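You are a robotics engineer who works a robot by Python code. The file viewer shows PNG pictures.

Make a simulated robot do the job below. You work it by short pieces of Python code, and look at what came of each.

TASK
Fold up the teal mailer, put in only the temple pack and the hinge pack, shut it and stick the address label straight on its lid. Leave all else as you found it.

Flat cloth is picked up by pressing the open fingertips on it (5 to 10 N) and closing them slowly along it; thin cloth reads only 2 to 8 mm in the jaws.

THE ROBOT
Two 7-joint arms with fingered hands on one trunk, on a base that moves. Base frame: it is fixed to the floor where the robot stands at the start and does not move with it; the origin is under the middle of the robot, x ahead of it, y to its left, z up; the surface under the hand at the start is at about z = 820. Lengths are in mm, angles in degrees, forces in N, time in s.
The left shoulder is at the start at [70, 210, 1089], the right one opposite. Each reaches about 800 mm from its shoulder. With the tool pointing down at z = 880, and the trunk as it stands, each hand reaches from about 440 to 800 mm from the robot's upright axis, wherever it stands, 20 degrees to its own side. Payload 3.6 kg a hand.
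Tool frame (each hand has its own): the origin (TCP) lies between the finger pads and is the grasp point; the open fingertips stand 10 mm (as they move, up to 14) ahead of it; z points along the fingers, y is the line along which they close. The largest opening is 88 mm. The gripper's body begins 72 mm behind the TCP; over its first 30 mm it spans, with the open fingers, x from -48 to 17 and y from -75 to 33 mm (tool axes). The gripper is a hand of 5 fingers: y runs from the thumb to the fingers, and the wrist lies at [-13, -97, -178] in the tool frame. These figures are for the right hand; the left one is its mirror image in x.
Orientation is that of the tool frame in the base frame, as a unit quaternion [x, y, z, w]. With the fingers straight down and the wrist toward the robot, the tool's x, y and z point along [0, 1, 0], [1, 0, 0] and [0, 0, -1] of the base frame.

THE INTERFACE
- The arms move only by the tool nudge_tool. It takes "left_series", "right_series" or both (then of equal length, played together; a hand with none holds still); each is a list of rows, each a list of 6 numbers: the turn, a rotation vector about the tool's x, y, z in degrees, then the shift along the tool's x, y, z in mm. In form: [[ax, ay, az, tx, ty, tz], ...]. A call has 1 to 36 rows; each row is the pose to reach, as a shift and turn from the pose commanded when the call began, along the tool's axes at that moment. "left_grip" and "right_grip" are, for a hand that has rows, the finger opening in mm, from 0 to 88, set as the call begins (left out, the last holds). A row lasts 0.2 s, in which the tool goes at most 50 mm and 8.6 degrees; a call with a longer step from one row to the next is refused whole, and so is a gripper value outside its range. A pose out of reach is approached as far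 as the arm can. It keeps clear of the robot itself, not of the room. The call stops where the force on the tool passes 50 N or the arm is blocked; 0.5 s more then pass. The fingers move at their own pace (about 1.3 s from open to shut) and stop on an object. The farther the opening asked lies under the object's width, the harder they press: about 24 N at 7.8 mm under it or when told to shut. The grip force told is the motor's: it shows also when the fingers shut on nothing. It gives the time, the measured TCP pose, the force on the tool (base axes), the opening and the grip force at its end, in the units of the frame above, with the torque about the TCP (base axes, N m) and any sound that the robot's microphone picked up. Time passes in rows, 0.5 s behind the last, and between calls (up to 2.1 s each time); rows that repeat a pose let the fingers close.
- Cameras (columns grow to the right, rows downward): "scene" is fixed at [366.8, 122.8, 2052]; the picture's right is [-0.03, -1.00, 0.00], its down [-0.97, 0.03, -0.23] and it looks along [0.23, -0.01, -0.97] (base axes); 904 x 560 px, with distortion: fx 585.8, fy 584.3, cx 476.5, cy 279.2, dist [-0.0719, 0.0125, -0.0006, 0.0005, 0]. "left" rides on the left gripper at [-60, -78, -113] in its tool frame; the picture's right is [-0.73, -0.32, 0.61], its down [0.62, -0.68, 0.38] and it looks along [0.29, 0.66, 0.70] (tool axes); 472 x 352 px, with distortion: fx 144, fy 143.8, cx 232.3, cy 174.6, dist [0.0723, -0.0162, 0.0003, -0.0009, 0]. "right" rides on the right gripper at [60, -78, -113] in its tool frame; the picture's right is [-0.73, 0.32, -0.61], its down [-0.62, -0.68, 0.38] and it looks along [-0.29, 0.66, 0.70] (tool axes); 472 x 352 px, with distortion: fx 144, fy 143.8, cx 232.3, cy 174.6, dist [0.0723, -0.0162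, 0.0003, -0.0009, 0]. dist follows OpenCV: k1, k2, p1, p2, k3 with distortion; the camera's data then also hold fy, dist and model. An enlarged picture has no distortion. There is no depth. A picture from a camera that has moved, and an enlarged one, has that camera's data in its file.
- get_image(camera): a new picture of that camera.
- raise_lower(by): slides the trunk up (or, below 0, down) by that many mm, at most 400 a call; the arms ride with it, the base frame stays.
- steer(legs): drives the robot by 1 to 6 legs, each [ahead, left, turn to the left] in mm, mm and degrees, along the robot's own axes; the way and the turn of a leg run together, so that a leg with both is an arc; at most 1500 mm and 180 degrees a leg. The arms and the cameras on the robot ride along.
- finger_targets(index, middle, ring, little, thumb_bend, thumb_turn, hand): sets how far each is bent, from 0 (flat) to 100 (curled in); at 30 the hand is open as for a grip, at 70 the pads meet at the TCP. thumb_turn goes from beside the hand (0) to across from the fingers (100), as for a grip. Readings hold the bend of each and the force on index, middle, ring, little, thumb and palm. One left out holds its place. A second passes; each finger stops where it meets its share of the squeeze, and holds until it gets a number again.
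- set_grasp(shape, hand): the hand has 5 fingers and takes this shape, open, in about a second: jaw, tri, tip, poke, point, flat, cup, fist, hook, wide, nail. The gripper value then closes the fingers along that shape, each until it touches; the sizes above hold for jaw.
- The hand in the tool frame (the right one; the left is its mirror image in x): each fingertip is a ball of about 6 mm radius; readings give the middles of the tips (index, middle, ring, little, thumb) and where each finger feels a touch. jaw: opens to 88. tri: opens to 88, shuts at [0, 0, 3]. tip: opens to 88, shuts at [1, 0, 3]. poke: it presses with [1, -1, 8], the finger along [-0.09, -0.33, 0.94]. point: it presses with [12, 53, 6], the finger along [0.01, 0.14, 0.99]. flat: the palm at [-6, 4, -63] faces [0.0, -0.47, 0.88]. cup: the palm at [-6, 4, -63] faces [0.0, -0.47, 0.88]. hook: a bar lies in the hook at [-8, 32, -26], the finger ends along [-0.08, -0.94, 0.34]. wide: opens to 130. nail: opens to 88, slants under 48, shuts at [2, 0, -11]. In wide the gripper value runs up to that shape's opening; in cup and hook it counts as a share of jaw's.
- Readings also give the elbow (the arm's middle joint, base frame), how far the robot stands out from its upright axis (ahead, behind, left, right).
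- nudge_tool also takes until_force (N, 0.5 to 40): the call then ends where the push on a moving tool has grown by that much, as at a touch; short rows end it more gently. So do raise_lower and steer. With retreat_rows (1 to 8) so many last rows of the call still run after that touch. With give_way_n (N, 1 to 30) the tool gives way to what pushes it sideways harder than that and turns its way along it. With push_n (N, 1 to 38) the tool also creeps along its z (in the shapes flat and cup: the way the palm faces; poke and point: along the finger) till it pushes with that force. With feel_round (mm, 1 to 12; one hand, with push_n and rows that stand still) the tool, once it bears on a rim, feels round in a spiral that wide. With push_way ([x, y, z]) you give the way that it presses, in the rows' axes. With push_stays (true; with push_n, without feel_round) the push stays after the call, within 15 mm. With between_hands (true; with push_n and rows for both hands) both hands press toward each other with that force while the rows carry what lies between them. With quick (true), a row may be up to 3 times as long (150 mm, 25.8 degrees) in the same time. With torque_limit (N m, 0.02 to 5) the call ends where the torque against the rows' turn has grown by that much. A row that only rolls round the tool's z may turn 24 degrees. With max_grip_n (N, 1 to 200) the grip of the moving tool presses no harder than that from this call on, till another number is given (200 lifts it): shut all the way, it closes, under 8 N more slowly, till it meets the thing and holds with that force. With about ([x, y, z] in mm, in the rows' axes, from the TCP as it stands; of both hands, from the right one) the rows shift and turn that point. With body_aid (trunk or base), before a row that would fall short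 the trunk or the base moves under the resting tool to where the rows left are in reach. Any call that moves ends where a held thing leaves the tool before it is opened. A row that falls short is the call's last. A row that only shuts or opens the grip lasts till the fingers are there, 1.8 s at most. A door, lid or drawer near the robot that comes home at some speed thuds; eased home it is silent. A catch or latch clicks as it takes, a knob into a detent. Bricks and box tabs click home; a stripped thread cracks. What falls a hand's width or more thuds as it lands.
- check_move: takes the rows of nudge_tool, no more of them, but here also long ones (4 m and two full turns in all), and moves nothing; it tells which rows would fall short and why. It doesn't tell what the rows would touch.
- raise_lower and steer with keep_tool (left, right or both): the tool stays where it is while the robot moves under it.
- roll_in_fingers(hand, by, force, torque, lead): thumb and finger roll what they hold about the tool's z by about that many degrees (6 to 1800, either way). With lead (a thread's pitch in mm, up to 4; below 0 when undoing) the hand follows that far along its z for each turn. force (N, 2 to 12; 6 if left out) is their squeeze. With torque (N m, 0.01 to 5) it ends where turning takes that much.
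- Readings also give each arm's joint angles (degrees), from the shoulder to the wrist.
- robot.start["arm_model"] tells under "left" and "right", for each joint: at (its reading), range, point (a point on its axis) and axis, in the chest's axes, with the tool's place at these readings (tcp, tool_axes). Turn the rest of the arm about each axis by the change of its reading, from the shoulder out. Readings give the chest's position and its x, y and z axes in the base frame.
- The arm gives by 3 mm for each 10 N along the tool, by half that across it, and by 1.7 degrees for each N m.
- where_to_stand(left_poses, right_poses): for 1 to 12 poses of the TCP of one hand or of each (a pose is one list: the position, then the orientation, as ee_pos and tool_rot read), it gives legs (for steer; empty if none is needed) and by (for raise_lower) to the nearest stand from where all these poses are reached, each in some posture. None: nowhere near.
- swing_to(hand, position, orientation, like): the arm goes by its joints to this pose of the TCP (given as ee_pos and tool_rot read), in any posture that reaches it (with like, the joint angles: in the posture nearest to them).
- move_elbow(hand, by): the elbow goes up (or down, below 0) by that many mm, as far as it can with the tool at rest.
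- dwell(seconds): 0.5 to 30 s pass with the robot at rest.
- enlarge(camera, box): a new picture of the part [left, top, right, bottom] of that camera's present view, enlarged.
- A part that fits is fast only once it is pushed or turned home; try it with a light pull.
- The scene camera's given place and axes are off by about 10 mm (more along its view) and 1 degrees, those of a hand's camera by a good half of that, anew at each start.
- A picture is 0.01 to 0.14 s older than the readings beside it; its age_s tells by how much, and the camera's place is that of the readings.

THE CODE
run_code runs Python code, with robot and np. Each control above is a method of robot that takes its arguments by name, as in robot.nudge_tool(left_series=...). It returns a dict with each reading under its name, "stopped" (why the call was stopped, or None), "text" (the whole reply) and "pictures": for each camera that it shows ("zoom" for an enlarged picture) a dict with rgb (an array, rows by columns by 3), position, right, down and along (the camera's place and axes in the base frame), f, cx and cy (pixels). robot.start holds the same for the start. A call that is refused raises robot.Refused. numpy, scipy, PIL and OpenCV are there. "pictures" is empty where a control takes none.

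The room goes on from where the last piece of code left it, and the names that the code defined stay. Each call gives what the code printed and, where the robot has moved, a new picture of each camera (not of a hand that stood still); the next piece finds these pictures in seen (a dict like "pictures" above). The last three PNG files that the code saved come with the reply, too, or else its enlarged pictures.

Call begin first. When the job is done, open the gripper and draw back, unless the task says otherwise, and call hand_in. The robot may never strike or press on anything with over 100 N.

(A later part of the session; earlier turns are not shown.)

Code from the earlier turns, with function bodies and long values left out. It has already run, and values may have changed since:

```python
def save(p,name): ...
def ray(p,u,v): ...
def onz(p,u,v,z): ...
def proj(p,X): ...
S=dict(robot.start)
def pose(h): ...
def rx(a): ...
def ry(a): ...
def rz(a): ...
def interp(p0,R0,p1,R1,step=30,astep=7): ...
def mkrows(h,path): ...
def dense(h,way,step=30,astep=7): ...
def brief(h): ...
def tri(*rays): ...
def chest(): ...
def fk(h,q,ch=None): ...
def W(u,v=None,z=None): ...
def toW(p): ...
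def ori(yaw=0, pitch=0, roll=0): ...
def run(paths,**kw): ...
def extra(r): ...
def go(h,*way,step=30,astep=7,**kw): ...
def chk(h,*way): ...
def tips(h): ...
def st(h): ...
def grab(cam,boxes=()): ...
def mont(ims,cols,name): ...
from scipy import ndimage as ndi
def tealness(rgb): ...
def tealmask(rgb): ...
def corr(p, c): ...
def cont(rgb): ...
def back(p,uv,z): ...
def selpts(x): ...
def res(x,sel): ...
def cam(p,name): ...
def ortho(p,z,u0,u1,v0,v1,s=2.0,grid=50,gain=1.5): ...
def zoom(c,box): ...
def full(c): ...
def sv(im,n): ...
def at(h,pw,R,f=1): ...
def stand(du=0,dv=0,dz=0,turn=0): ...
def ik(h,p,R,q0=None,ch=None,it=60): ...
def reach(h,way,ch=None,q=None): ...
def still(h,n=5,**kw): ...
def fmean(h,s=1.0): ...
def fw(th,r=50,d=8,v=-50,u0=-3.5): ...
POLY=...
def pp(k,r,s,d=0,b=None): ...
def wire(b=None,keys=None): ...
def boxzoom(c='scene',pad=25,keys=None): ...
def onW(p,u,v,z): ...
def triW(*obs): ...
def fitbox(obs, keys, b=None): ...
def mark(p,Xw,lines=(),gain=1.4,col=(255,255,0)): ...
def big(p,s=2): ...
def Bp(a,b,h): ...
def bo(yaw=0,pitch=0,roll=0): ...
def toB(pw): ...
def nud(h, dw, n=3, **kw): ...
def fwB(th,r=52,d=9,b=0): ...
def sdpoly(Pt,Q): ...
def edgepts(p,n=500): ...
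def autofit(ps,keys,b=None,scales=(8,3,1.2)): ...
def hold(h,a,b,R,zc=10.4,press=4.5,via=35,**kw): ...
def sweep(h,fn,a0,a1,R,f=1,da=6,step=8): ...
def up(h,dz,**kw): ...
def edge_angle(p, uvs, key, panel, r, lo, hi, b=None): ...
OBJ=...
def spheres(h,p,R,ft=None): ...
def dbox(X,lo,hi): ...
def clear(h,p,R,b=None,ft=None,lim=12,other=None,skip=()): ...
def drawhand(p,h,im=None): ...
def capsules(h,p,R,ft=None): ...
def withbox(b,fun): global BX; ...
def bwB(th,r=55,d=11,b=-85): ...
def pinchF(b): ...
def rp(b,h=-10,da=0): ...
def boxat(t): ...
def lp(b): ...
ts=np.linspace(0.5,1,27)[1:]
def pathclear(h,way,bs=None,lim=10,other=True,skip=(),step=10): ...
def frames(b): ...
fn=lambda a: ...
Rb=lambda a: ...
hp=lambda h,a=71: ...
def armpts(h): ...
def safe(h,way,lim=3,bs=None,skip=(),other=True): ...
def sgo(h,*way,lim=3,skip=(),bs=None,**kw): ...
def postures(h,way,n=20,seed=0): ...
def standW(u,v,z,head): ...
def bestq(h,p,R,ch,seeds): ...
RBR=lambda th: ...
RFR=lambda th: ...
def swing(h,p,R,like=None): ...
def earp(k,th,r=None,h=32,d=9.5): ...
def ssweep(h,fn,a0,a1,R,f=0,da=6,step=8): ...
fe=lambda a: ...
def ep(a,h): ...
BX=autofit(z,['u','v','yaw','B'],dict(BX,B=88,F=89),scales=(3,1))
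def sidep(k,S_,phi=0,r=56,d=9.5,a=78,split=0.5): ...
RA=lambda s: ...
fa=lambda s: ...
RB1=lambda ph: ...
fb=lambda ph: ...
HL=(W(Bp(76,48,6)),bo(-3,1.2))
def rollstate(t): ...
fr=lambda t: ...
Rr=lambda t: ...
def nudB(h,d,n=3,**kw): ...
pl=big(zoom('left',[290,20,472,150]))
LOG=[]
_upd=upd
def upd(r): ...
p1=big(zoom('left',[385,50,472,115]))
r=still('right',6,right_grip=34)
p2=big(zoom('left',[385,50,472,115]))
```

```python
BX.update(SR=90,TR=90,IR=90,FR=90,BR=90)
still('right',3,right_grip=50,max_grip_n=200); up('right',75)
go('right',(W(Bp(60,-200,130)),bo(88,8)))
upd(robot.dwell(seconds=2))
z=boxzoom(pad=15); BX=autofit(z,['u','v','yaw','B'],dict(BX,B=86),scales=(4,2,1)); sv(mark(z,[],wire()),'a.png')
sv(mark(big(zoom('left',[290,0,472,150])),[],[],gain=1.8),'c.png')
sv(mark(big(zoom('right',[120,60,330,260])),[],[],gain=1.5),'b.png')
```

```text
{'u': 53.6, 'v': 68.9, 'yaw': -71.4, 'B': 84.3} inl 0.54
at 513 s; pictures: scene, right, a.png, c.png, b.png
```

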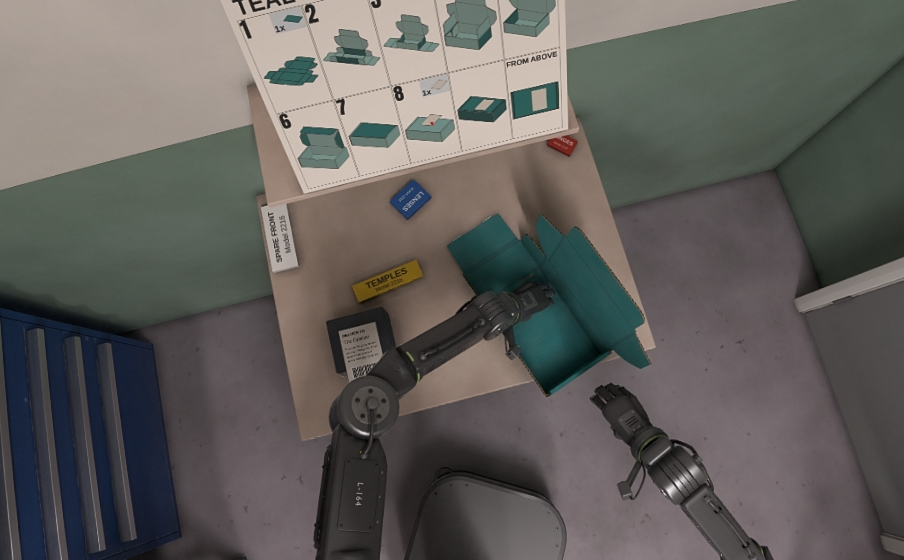

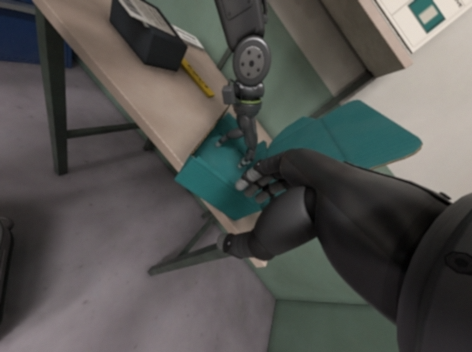

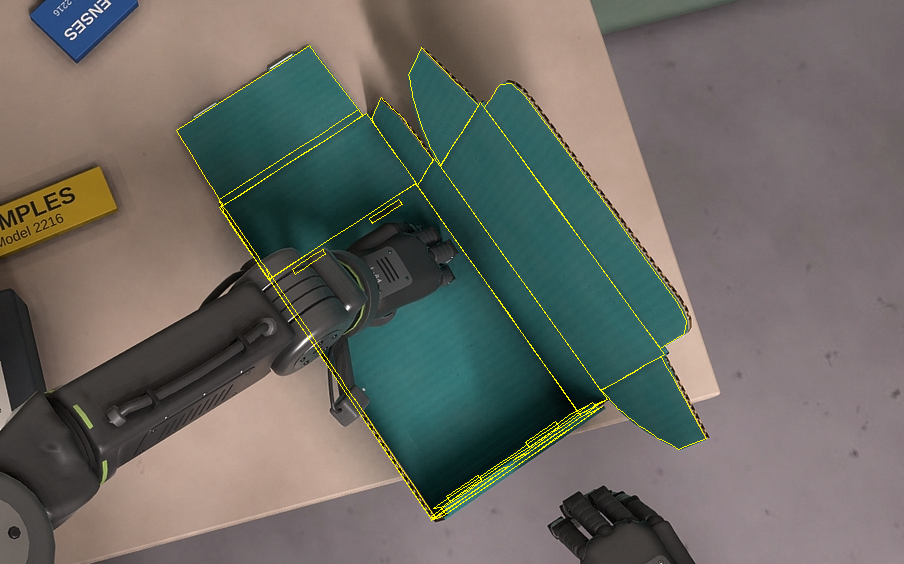

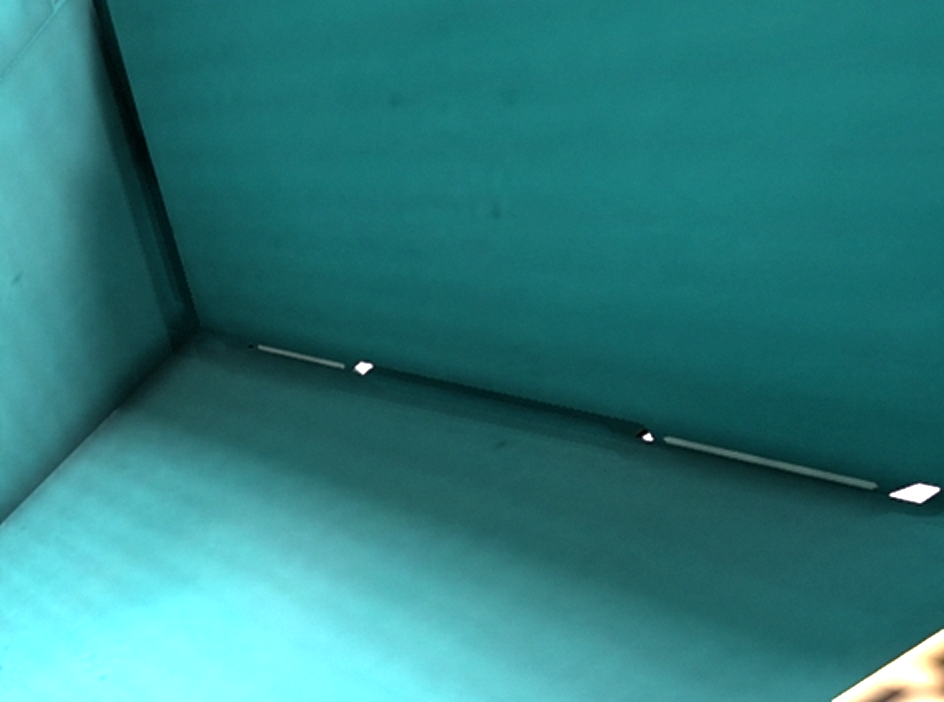

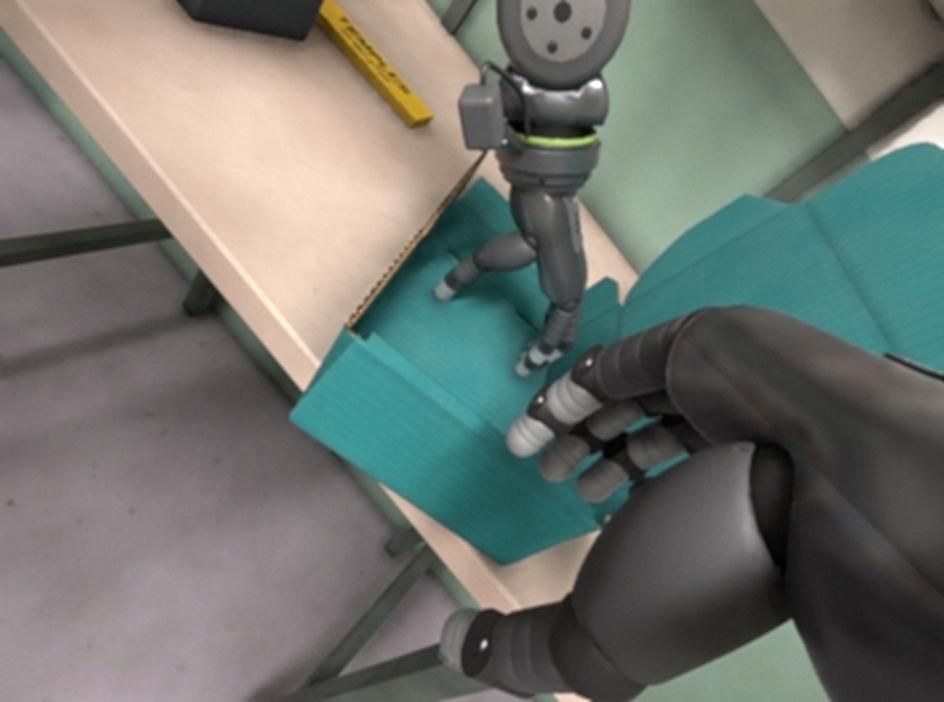

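```python
def rob():
    x,y,hd=S['robot x, y, heading'];return toW([x,y,0]),hd-13
def relpose(x,y,z,yaw,pit):
    o,hd=rob();return (W(o+rz(hd)@[x,y,z]),ori(hd+yaw,pit))
def travel(z=1010):
    sgo('right',relpose(380,-300,z,35,12)); sgo('left',relpose(380,300,z,-35,12))
def drive(u,v,head,**kw):
    for i in range(2):
        o,hd=rob();d=rz(-hd)@(np.array([u,v,0])-o);legs=[]
        if abs(head-hd)>0.7: legs.append([0,0,float(head-hd)]); d=rz(-head)@(np.array([u,v,0])-o)
        if np.linalg.norm(d)>10: legs.append([float(d[0]),float(d[1]),0])
        if not legs: break
        r=upd(robot.steer(legs=legs,**kw))
        if r['stopped']: print(r['stopped']); break
    print(rob(),toW(S['chest position']))
up('left',25)
sgo('left',(W(Bp(70,48,125)),HL[1]),(W(Bp(-40,48,160)),bo(10,8)),lim=0)
travel(); st('left'); st('right')
drive(-505,-45,4)
st('left'); st('right')
B0=dict(BX)
def cen(b): return pp('floor',75,0,0,b)[:2]
def boxc(cu,cv,yaw,b=None):
    b=dict(b or BX,yaw=float(yaw));o=np.array([cu,cv])-(rz(yaw)@[75,0,0])[:2];b.update(u=float(o[0]),v=float(o[1]));return b
c0=cen(B0);print(c0)
def boxat(t):
    K=np.array([[0,c0[0],c0[1],B0['yaw']],[.2,75,-55,-55],[.75,75,-60,15],[1,95,-45,45]])
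    return boxc(*[np.interp(t,K[:,0],K[:,i+1]) for i in range(3)],B0)
def objclear(b):
    ws=[L for L in wire(b)[:len(POLY)]]
    return {k:round(float(min(sdpoly(np.array(o,float),np.array(L)[:-1,:2]).min() for L in ws))) for k,o in OBJ.items()}
for t in np.linspace(0,1,9): print(round(t,2),objclear(boxat(t)))
def pinchR(b,h=45): return withbox(b,lambda:(W(Bp(66,-116.5,h)),bo(90,0)))
print(chk('right',pinchR(B0,130),pinchR(B0),*[pinchR(boxat(t)) for t in np.linspace(0,1,9)[1:]]))
```

```text
left off by 7.8 mm 0.3 deg; left joints allow a turn about the tool's z of: [0.0, 0.0]
right off by 6.8 mm 0.5 deg; right joints allow a turn about the tool's z of: [0.0, 0.0]
left: W [   8.8  338.8 1008.5] F [-0.4  0.8 -0.2] ff [0.1, 0.0, 0.0, 0.0, 0.0, 0.1] w 72.1 q [ 109  107 -118  136   84  -38   -6]
right: W [-302.6 -168.7 1010.5] F [ 0.4 -0.1 -0.8] ff [0.1, 0.0, 0.0, 0.1, 0.1, 0.0] w 49.1 q [ 10 119 -40 138  89  -2   2]
(array([-504.3,  -52.3,    0. ]), 4.300000000000001) [-500.5  -56.3 1214.9]
left: W [-148.6  271.6 1009.3] F [ 0.6 -0.4  0.5] ff [0.1, 0.0, 0.0, 0.0, 0.1, 0.0] w 72.1 q [ 109  107 -118  136   84  -38   -6]
right: W [-109.6 -323.1 1008.8] F [-0.3  0.1  0. ] ff [0.0, 0.1, 0.0, 0.1, 0.0, 0.0] w 49.1 q [ 10 119 -40 138  89  -2   2]
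[77.6 -2.2]
0.0 {'hinge': 200, 'lens': 106, 'temple': 72, 'disp': 175}
0.12 {'hinge': 219, 'lens': 129, 'temple': 62, 'disp': 167}
0.25 {'hinge': 244, 'lens': 134, 'temple': 45, 'disp': 132}
0.38 {'hinge': 274, 'lens': 141, 'temple': 54, 'disp': 104}
0.5 {'hinge': 286, 'lens': 177, 'temple': 49, 'disp': 83}
0.62 {'hinge': 271, 'lens': 244, 'temple': 108, 'disp': 92}
0.75 {'hinge': 237, 'lens': 285, 'temple': 159, 'disp': 86}
0.88 {'hinge': 195, 'lens': 298, 'temple': 185, 'disp': 118}
1.0 {'hinge': 180, 'lens': 274, 'temple': 193, 'disp': 168}
right hand would fall short: row 9, 10 (row 9: joint 5, 6 at its end (1 is at the shoulder); short by 25.0 mm and 8.0 degrees; no clear posture reaches the last pose from here; it does with the base 200.0 mm ahead and 0.0 to the left; with body_aid the robot looks for a place from which the rows are in reach)
at 527 s; pictures: scene, right, left
```

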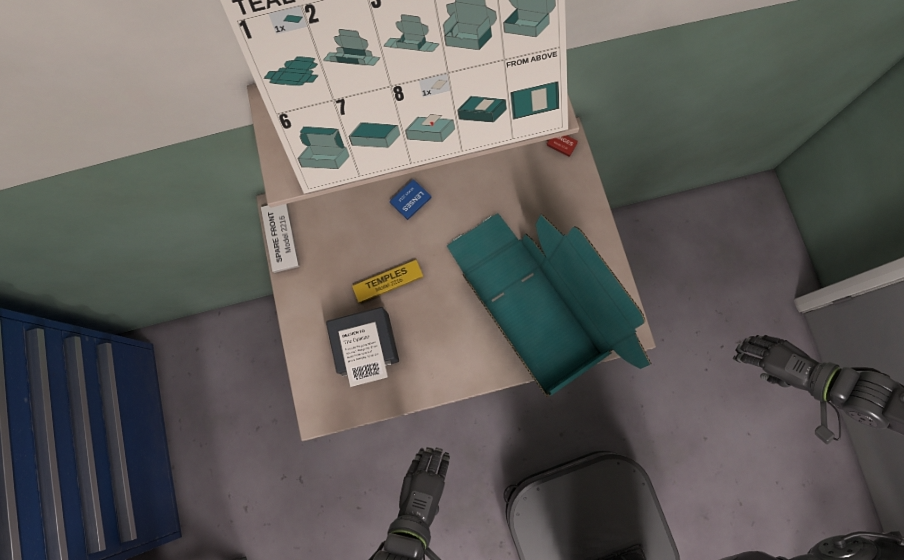

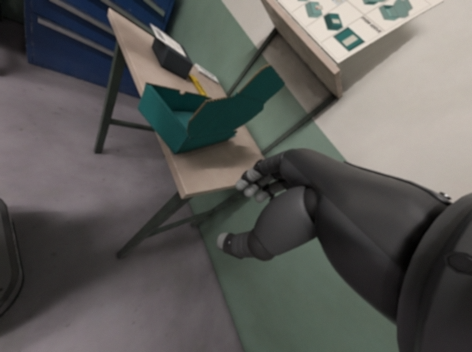

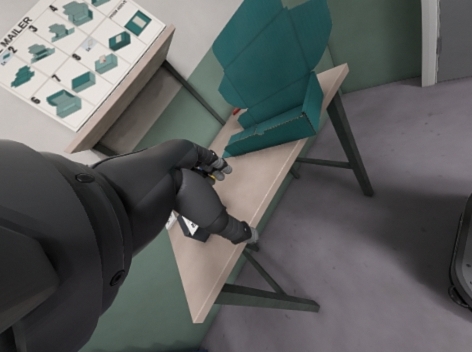

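```python
z=boxzoom(pad=15); BX=autofit(z,['u','v','yaw','B'],scales=(3,1)); B0=dict(BX); c0=cen(B0)
sgo('right',(W(-175,-140,965),ori(25,8)),pinchR(B0,125),right_grip=40)
sgo('right',pinchR(B0),step=10)
still('right',6,right_grip=0,max_grip_n=24); st('right'); print(np.round(toB(tips('right'))[[0,1,4]],1).tolist())
ts=np.linspace(0,.35,19)[1:]
r=run({'right':[pinchR(boxat(t)) for t in ts]}); upd(robot.dwell(seconds=1.5)); st('right')
z=boxzoom(pad=90); BX=autofit(z,['u','v','yaw'],boxat(.35),scales=(20,8,3,1.2)); print({k:round(boxat(.35)[k],1) for k in('u','v','yaw')}); sv(mark(z,[],wire()),'a.png')
```

```text
{'u': 52.4, 'v': 64.2, 'yaw': -70.6, 'B': 85.1} inl 0.68
NOT SAFE right {} right hand would fall short: row 1, 2 (row 1: joint 4 at its end (1 is at the shoulder); short by 168.0 mm and 12.0 degrees; another posture of the arm reaches the last pose; with body_aid the robot looks for a place from which the rows are in reach)
Traceback (most recent call last):
  File "code73", line 3, in <module>
    sgo('right',(W(-175,-140,965),ori(25,8)),pinchR(B0,125),right_grip=40)
    ~~~^^^^^^^^^^^^^^^^^^^^^^^^^^^^^^^^^^^^^^^^^^^^^^^^^^^^^^^^^^^^^^^^^^^
  File "code53", line 10, in sgo
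    safe(h,way,lim,bs,skip); return go(h,*way,**kw)
    ~~~~^^^^^^^^^^^^^^^^^^^
  File "code53", line 8, in safe
    print('NOT SAFE',h,pc,c); raise RuntimeError('unsafe')
                              ^^^^^^^^^^^^^^^^^^^^^^^^^^^^
RuntimeError: unsafe
at 527 s; pictures: scene, 609_zoom.png
```

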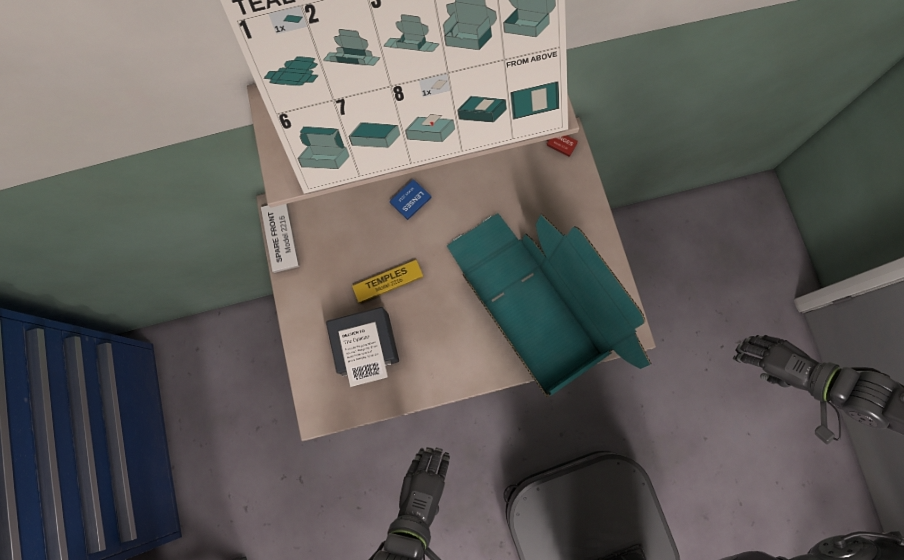

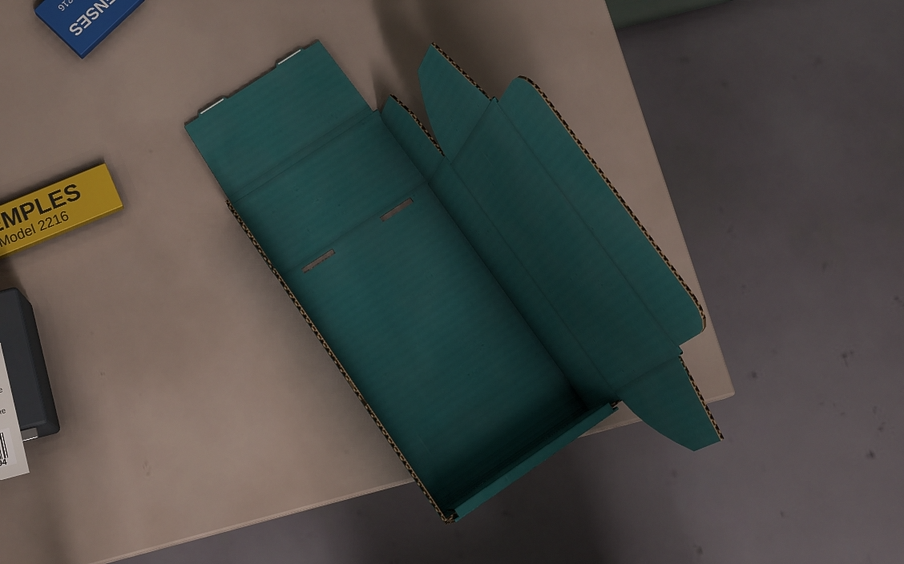

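```python
def slotpts(p):
    m=tealmask(p['rgb']);f=ndi.binary_fill_holes(m);lab,n=ndi.label(ndi.binary_opening(f&~m));out=[]
    for i in range(1,n+1):
        yy,xx=np.where(lab==i);c=p['rgb'][yy,xx].mean(0)
        if len(yy)>25 and c[0]>c[1]*1.03: out.append((xx.mean(),yy.mean(),len(yy)))
    return out
def slotfit(p,b=None,keys=('u','v','yaw'),extra_=()):
    b=dict(b or BX);obs=list(extra_);sp=slotpts(p)
    for s in(113,-113):
        for a in(36.5,115.3):
            uv=proj(p,W(pp('floor',a,s,0,b)))[0];d=[np.hypot(u-uv[0],v-uv[1]) for u,v,n in sp]
            if d and min(d)<14: u,v,n=sp[int(np.argmin(d))];obs.append((p,u,v,'floor',a,s))
    return fitbox(obs,list(keys),b)
print(slotpts(z))
BX=slotfit(z,extra_=[(z,185,125,'IL',71.5,6),(z,318,40,'IL',71.5,144.5)]); BX=autofit(z,['B'],scales=(3,1)); sv(mark(z,[],wire()),'a.png')
B0=dict(BX); c0=cen(B0)
for via in ([(W(-140,-190,930),ori(55,10)),(W(-110,-70,935),ori(40,5))],[(W(-150,-200,900),ori(50,5)),(W(-120,-70,915),ori(35,0))],[(W(-140,-220,960),ori(70,10)),(W(-120,-80,950),ori(55,5))]):
    way=via+[pinchR(B0,100)]; print(pathclear('right',way),chk('right',*way)[:150])
```

```text
[]
{'u': 54.8, 'v': 66.5, 'yaw': -71.1} res [-0.9  0.6  0.9 -0.6]
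{'B': 84.8} inl 0.5
{} every row is in reach
{'TR': (9, 't0', '37/41')} every row is in reach
{} every row is in reach
at 527 s; pictures: scene, a.png
```

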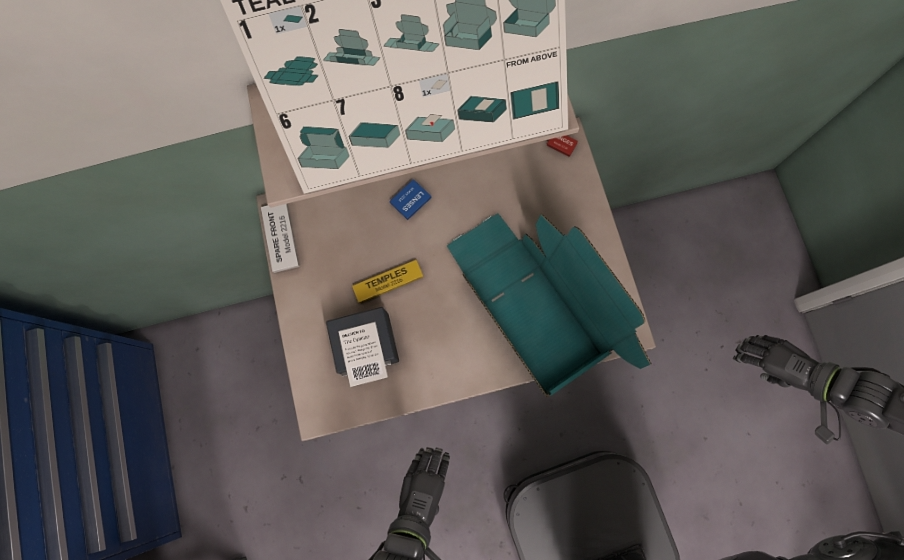

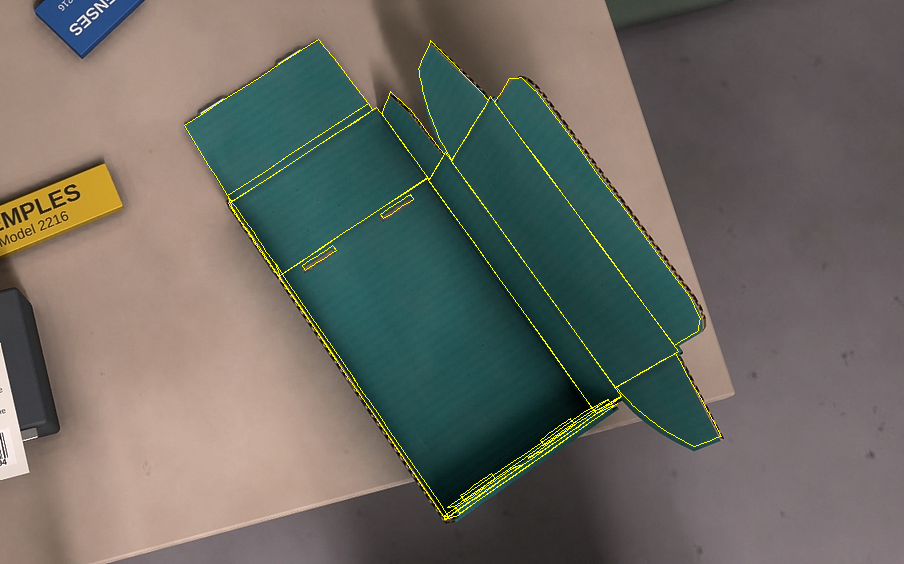

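```python
BX.update(u=53.3,v=66.0); B0=dict(BX); c0=cen(B0)
def pinchR(b,h=45): return withbox(b,lambda:(W(Bp(66,-117,h)),bo(90,0)))
sgo('right',(W(-140,-190,930),ori(55,10)),(W(-110,-70,935),ori(40,5)),pinchR(B0,100),right_grip=40)
sgo('right',pinchR(B0),step=10)
still('right',6,right_grip=0,max_grip_n=24); st('right'); print(np.round(toB(tips('right'))[[0,1,4]],1).tolist())
ts=np.linspace(0,.35,19)[1:]
c=chk('right',*[pinchR(boxat(t)) for t in np.linspace(0,.75,7)[1:]]);print(c)
r=run({'right':[pinchR(boxat(t)) for t in ts]}); upd(robot.dwell(seconds=1.5)); st('right')
z=boxzoom(pad=90); BX=autofit(z,['u','v','yaw'],boxat(.35),scales=(20,8,3,1.2)); print({k:round(boxat(.35)[k],1) for k in('u','v','yaw')}); sv(mark(z,[],wire()),'a.png')
```

```text
right: W [-35.2 -35.1 867.5] F [-0.1 -0.2  0.1] ff [16.2, 4.0, 2.5, 0.2, 23.1, 0.1] w 0.8 q [ 66  29 -96 112  27 -72  80]
[[61.5, -110.4, 40.8], [76.2, -111.5, 43.9], [65.1, -126.1, 43.3]]
every row is in reach
right: W [  -2.6 -146.6  867.2] F [-0.2  0.6  1.6] ff [17.2, 3.6, 3.5, 0.1, 24.1, 0.0] w 0.0 q [  81   50 -110  106   63  -30   20]
{'u': 37.1, 'v': -20.3, 'yaw': -47.0} inl 0.63
{'u': 14.3, 'v': -12.4, 'yaw': -35.9}
at 541 s; pictures: scene, right, a.png
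```

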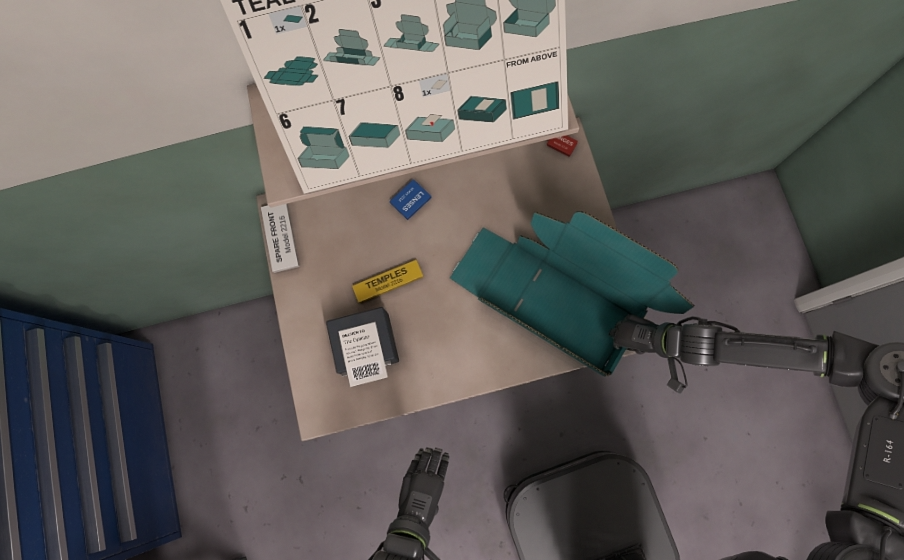

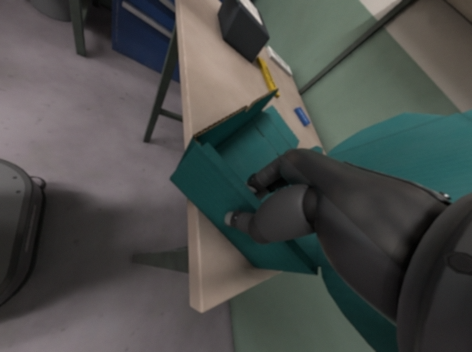

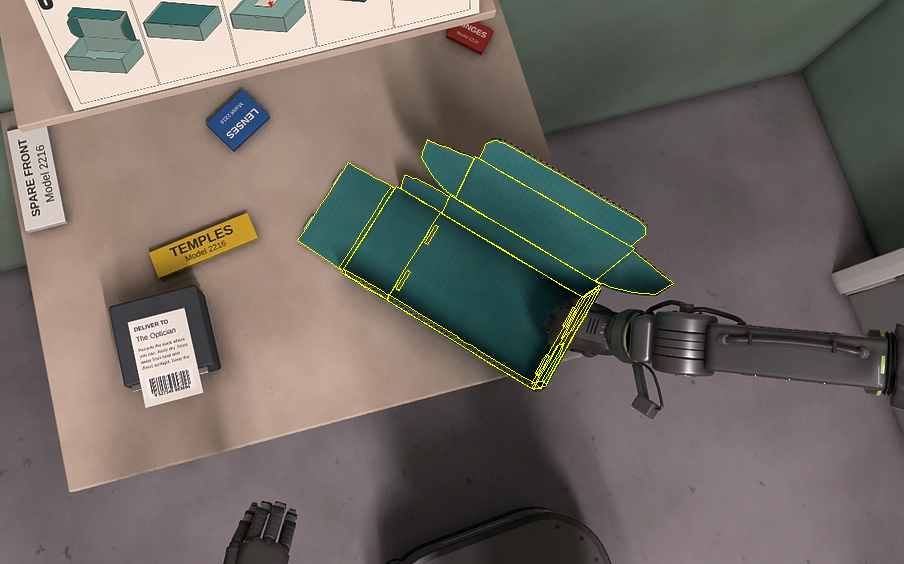

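```python
ts=np.linspace(.35,.75,27)[1:]
r=run({'right':[pinchR(boxat(t)) for t in ts]}); upd(robot.dwell(seconds=1.5)); st('right')
z=boxzoom(pad=130); BX=autofit(z,['u','v','yaw'],dict(boxat(.75),yaw=5),scales=(20,8,3,1.2)); print({k:round(boxat(.75)[k],1) for k in('u','v','yaw')}); sv(mark(z,[],wire()),'a.png')
print(clear('right',*pose('right'),lim=25))
```

```text
right: W [  97.9 -174.   868.5] F [-0.2 -0.1  2. ] ff [17.0, 3.5, 3.4, 0.2, 24.4, 0.0] w 0.0 q [ 74  26 -92  45 125 -71 -94]
{'u': 24.1, 'v': -68.0, 'yaw': 5.1} inl 0.58
{'u': 2.6, 'v': -79.4, 'yaw': 15.0}
[(-8, 'SR', 'tht'), (-6, 'FR', 'tht'), (-4, 'IR', 't0'), (1, 'TR', 'tht'), (2, 'BR', 't2')]
at 549 s; pictures: scene, right, a.png
```

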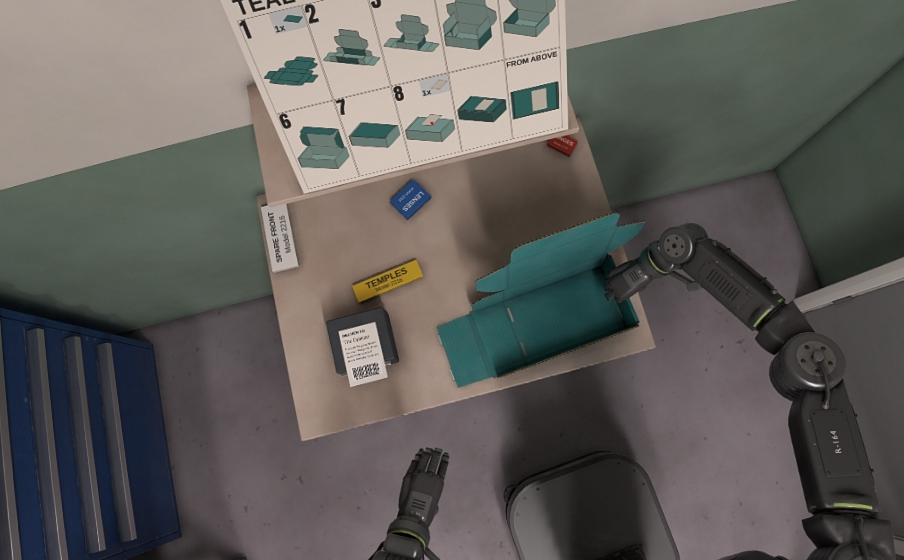

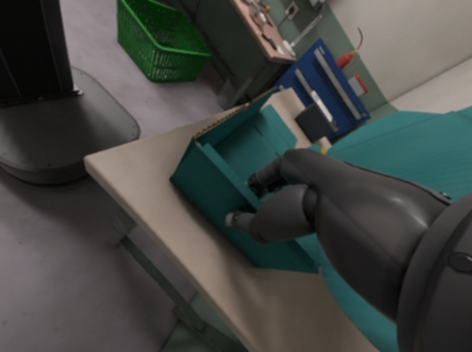

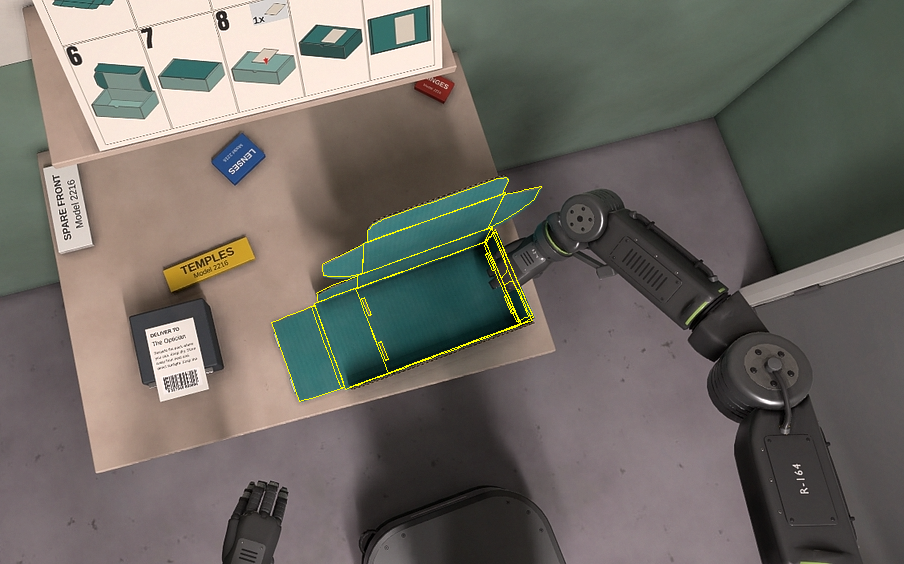

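```python
still('right',5,right_grip=45,max_grip_n=200); up('right',60)
z=boxzoom(pad=20); BX=autofit(z,['u','v','yaw'],scales=(4,2,1)); B0=dict(BX); c0=cen(B0); print(c0)
def pinchF(b,h=48,lead=0): return withbox(b,lambda:(W(Bp(-3,-32,h)),bo(lead,4)))
sgo('right',(W(Bp(40,-130,125)),bo(80,3)),pinchF(B0,120,25),pinchF(B0,100),right_grip=42)
sgo('right',pinchF(B0),step=10)
still('right',6,right_grip=0,max_grip_n=24); st('right'); print(np.round(toB(tips('right'))[[0,1,4]],1).tolist())
def boxat(t): return boxc(c0[0]+(95-c0[0])*t,c0[1]+(-45-c0[1])*t,B0['yaw']+(45-B0['yaw'])*t,B0)
way=[pinchF(boxat(t),48,10*min(1,t*3)) for t in np.linspace(0,1,29)[1:]]
c=chk('right',*way[::4],way[-1]);print(c)
if c.startswith('every'):
    r=run({'right':way}); upd(robot.dwell(seconds=2)); st('right')
    z=boxzoom(pad=160); BX=autofit(z,['u','v','yaw'],boxat(1),scales=(20,8,3,1.2)); print(cen(BX)); sv(mark(z,[],wire()),'a.png')
```

```text
{'u': 23.2, 'v': -68.5, 'yaw': 5.1} inl 0.72
[ 97.9 -61.8]
right: W [  22.7 -102.1  868. ] F [-0.7 -0.2  0.2] ff [14.5, 4.8, 3.2, 0.8, 23.1, 0.1] w 0.0 q [  76   35 -107  108   27  -68   94]
[[-2.4, -28.8, 43.4], [-2.6, -41.3, 43.9], [-11.3, -32.4, 43.6]]
every row is in reach
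right: W [  62.1 -124.8  872.2] F [-0.   0.3  0.7] ff [17.4, 4.6, 1.3, 0.0, 23.3, 0.0] w 0.0 q [  98   33 -136   91   92   -8    7]
{'u': 49.4, 'v': -97.3, 'yaw': 43.2} inl 0.46
[104.  -45.9]
at 569 s; pictures: scene, right, a.png
```

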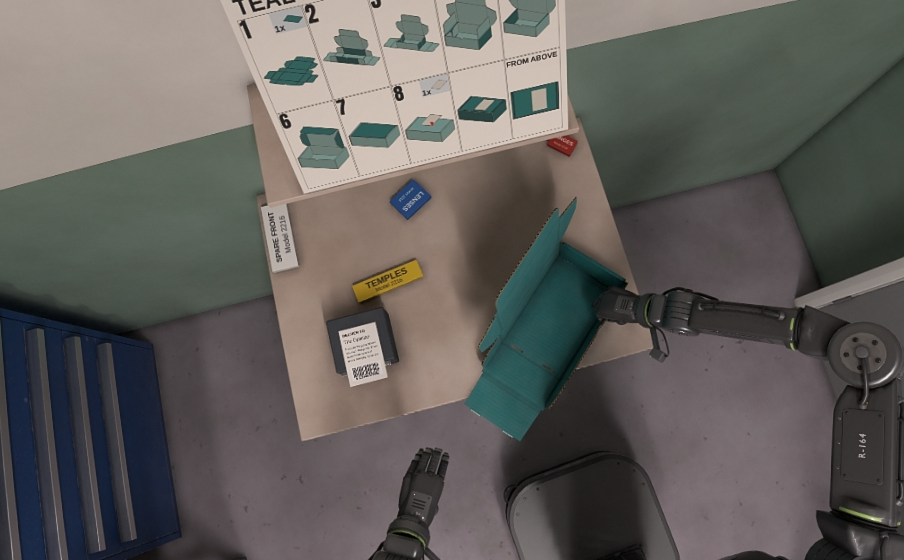

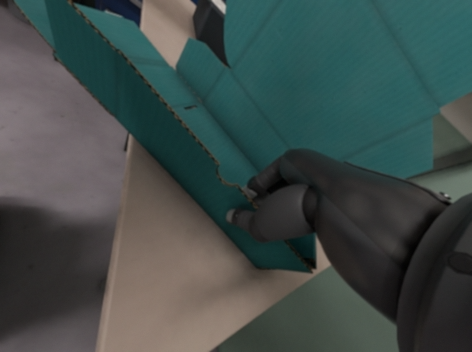

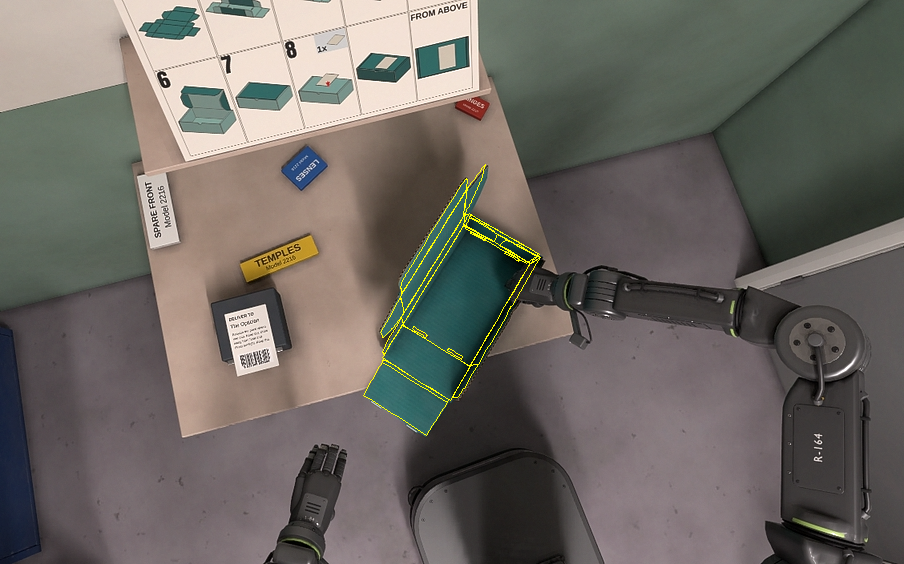

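```python
still('right',5,right_grip=45,max_grip_n=200); up('right',65)
z=boxzoom(pad=15); BX=autofit(z,['u','v','yaw','B'],scales=(4,2,1)); sv(mark(z,[],wire()),'a.png')
HR=(W(Bp(76,-42,6)),bo(3,1.2))
sgo('right',(W(Bp(76,-42,120)),HR[1]),(W(Bp(76,-42,35)),HR[1]),right_grip=72)
hold('right',76,-42,HR[1],press=5.5)
upd(robot.set_grasp(shape='point',hand='left')); upd(robot.dwell(seconds=1.5))
upd(robot.finger_targets(hand='left',index=0)); upd(robot.dwell(seconds=1)); print(S['left_fingertips'])
z=boxzoom(pad=15); b1=autofit(z,['u','v','yaw','B'],scales=(3,1)); sv(mark(z,[],wire(b1)),'b.png')
sv(mark(big(full('right')),[],wire(b1,['floor','SL','BL','FL','B'])),'c.png')
```

```text
{'u': 43.4, 'v': -100.6, 'yaw': 42.5, 'B': 84.4} inl 0.84
right off by 5.3 mm 0.5 deg; right joints allow a turn about the tool's z of: [0.0, 0.0]
right: W [128.  -79.2 832.1] F [-0.4  2.2  9.4] ff [0.0, 1.9, 0.1, 0.0, 7.5, 0.0] w 74.1 q [  83   21 -121   66   93  -19    7]
[[-10.0, 82.2, -21.2], [7.7, -6.9, -47.8], [21.3, -8.7, -53.3], [31.0, -7.7, -56.7], [-14.8, 25.9, -23.0]]
{'u': 43.2, 'v': -100.7, 'yaw': 42.5, 'B': 84.4} inl 0.72
at 584 s; pictures: scene, right, left, a.png, b.png, c.png
```

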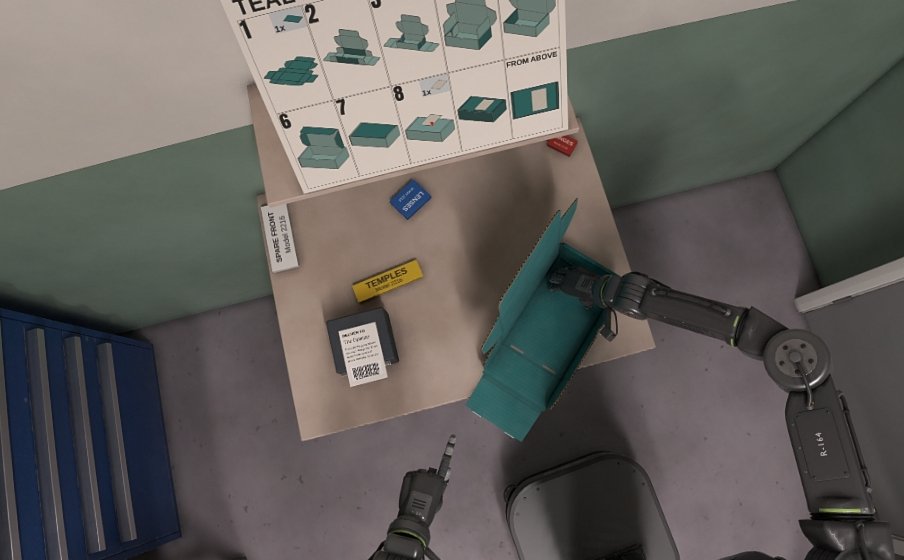

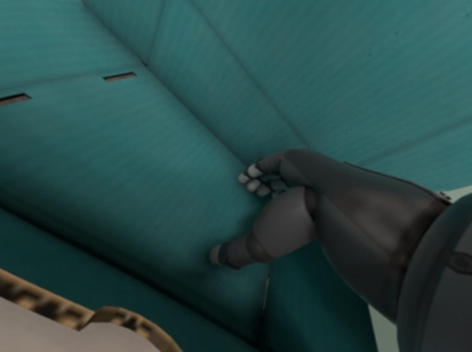

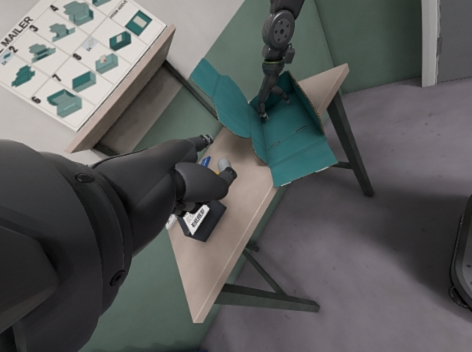

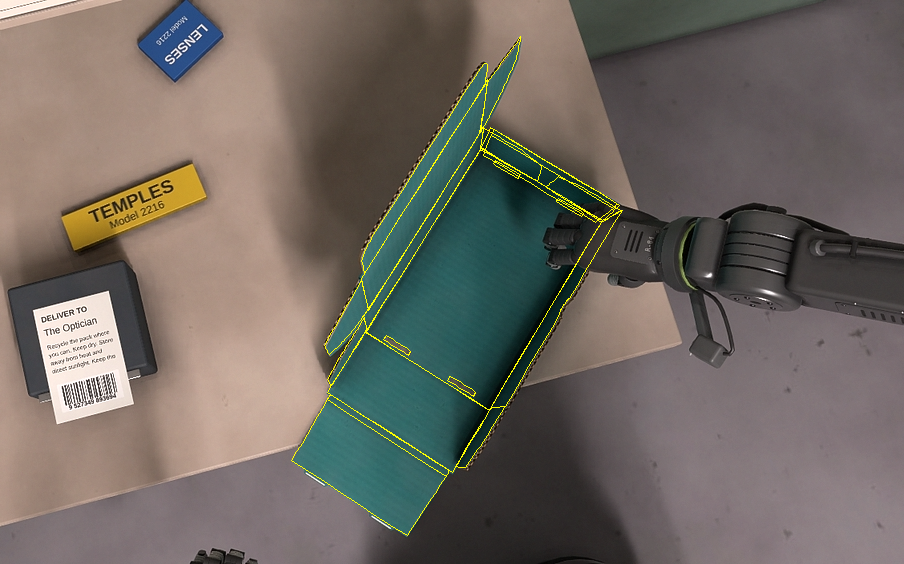

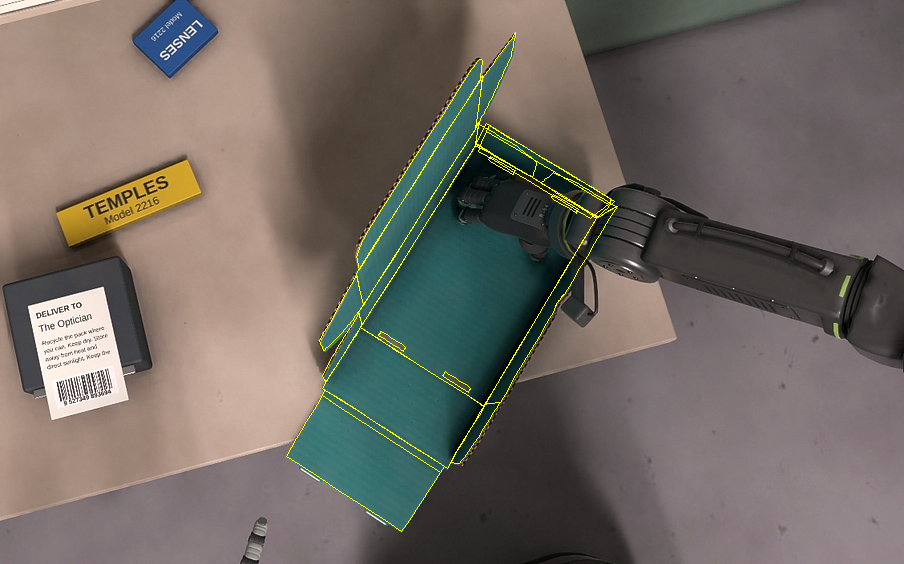

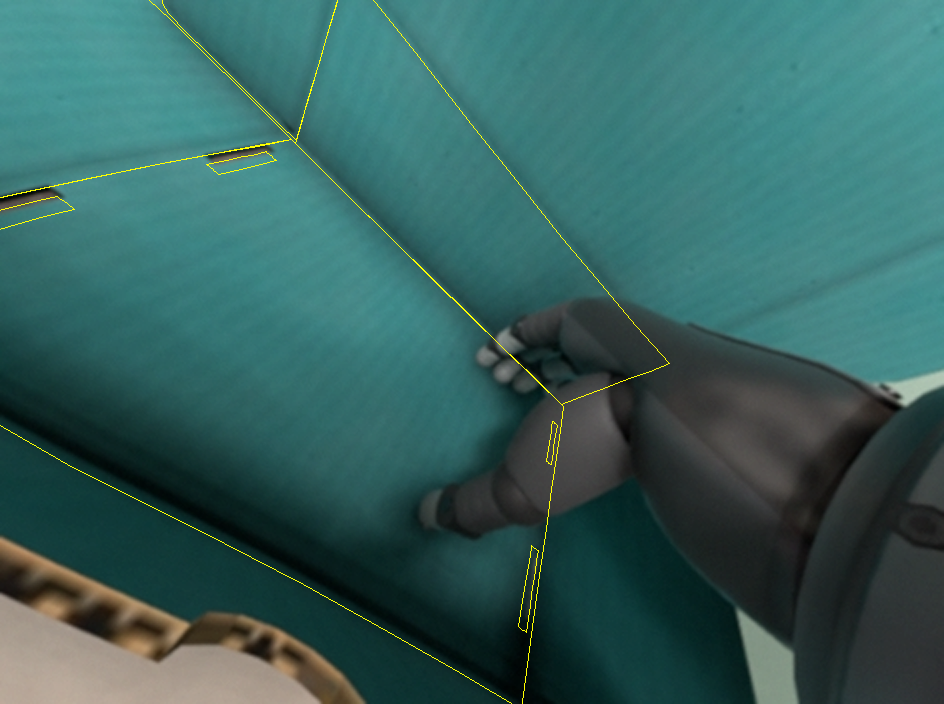

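```python
BX=dict(b1,F=85)
RBL=lambda th:bo(-float(np.interp(th,[0,60,130],[112,105,90])),10)
RFL=lambda th:bo(-float(np.interp(th,[0,60,130],[78,78,88])),10)
for k,Rf in(('BL',RBL),('FL',RFL)):
    for a in(0,60,130): print(k,a,clear('left',*at('left',earp(k,a,h=30),Rf(a),0),dict(BX,**{k:a}),other=True))
fe=lambda a:earp('BL',a,h=30)
way=[at('left',fe(-14)+rz(BX['yaw'])@[0,45,25],RBL(0),0),at('left',fe(-14),RBL(0),0)]
print(chk('left',*way,*[at('left',fe(a),RBL(a),0) for a in(30,60,90,128)]))
sgo('left',*way,step=15); st('left')
prev=-14
for th in (60,127):
    rr=ssweep('left',fe,prev,th,RBL); prev=th
    print(th,S['left_finger forces'],np.round(S['left_joint angles']))
    if rr['stopped']: break
z=boxzoom(keys=['floor','SL','B'],pad=15); sv(mark(z,[],wire(dict(BX,BL=127),['floor','B','BL'])),'a.png')
ssweep('left',fe,prev,60,RBL)
z=boxzoom(keys=['floor','SL','B'],pad=15); sv(mark(z,[],wire(dict(BX,BL=90),['floor','B','BL'])),'c.png')
```

```text
BL 0 [(-1, 'BL', 't0'), (9, 'table', 'f1')]
BL 60 [(0, 'BL', 't0'), (7, 'IL', 'f1'), (9, 'table', 'f1')]
BL 130 [(-1, 'BL', 't0'), (7, 'SL', 'f1'), (9, 'table', 'f1')]
FL 0 [(-1, 'FL', 't0')]
FL 60 [(0, 'FL', 't0'), (7, 'IL', 'f1')]
FL 130 [(-1, 'FL', 't0'), (7, 'SL', 'f1'), (10, 'table', 'f1')]
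every row is in reach
left: W [ 42.4 221.3 816.2] F [ 0.1 -0.2 -0.7] ff [0.1, 0.1, 0.0, 0.1, 0.1, 0.0] w 41.3 q [ 66  45 -95  61 141 -47 -90]
60 [1.0, 0.0, 0.1, 0.0, 0.1, 0.0] [  68.   53. -103.   87.  129.  -25.  -69.]
127 [0.8, 0.0, 0.0, 0.0, 0.0, 0.0] [  91.   35. -139.   92.  125.    6.  -32.]
at 599 s; pictures: scene, left, a.png, c.png
```

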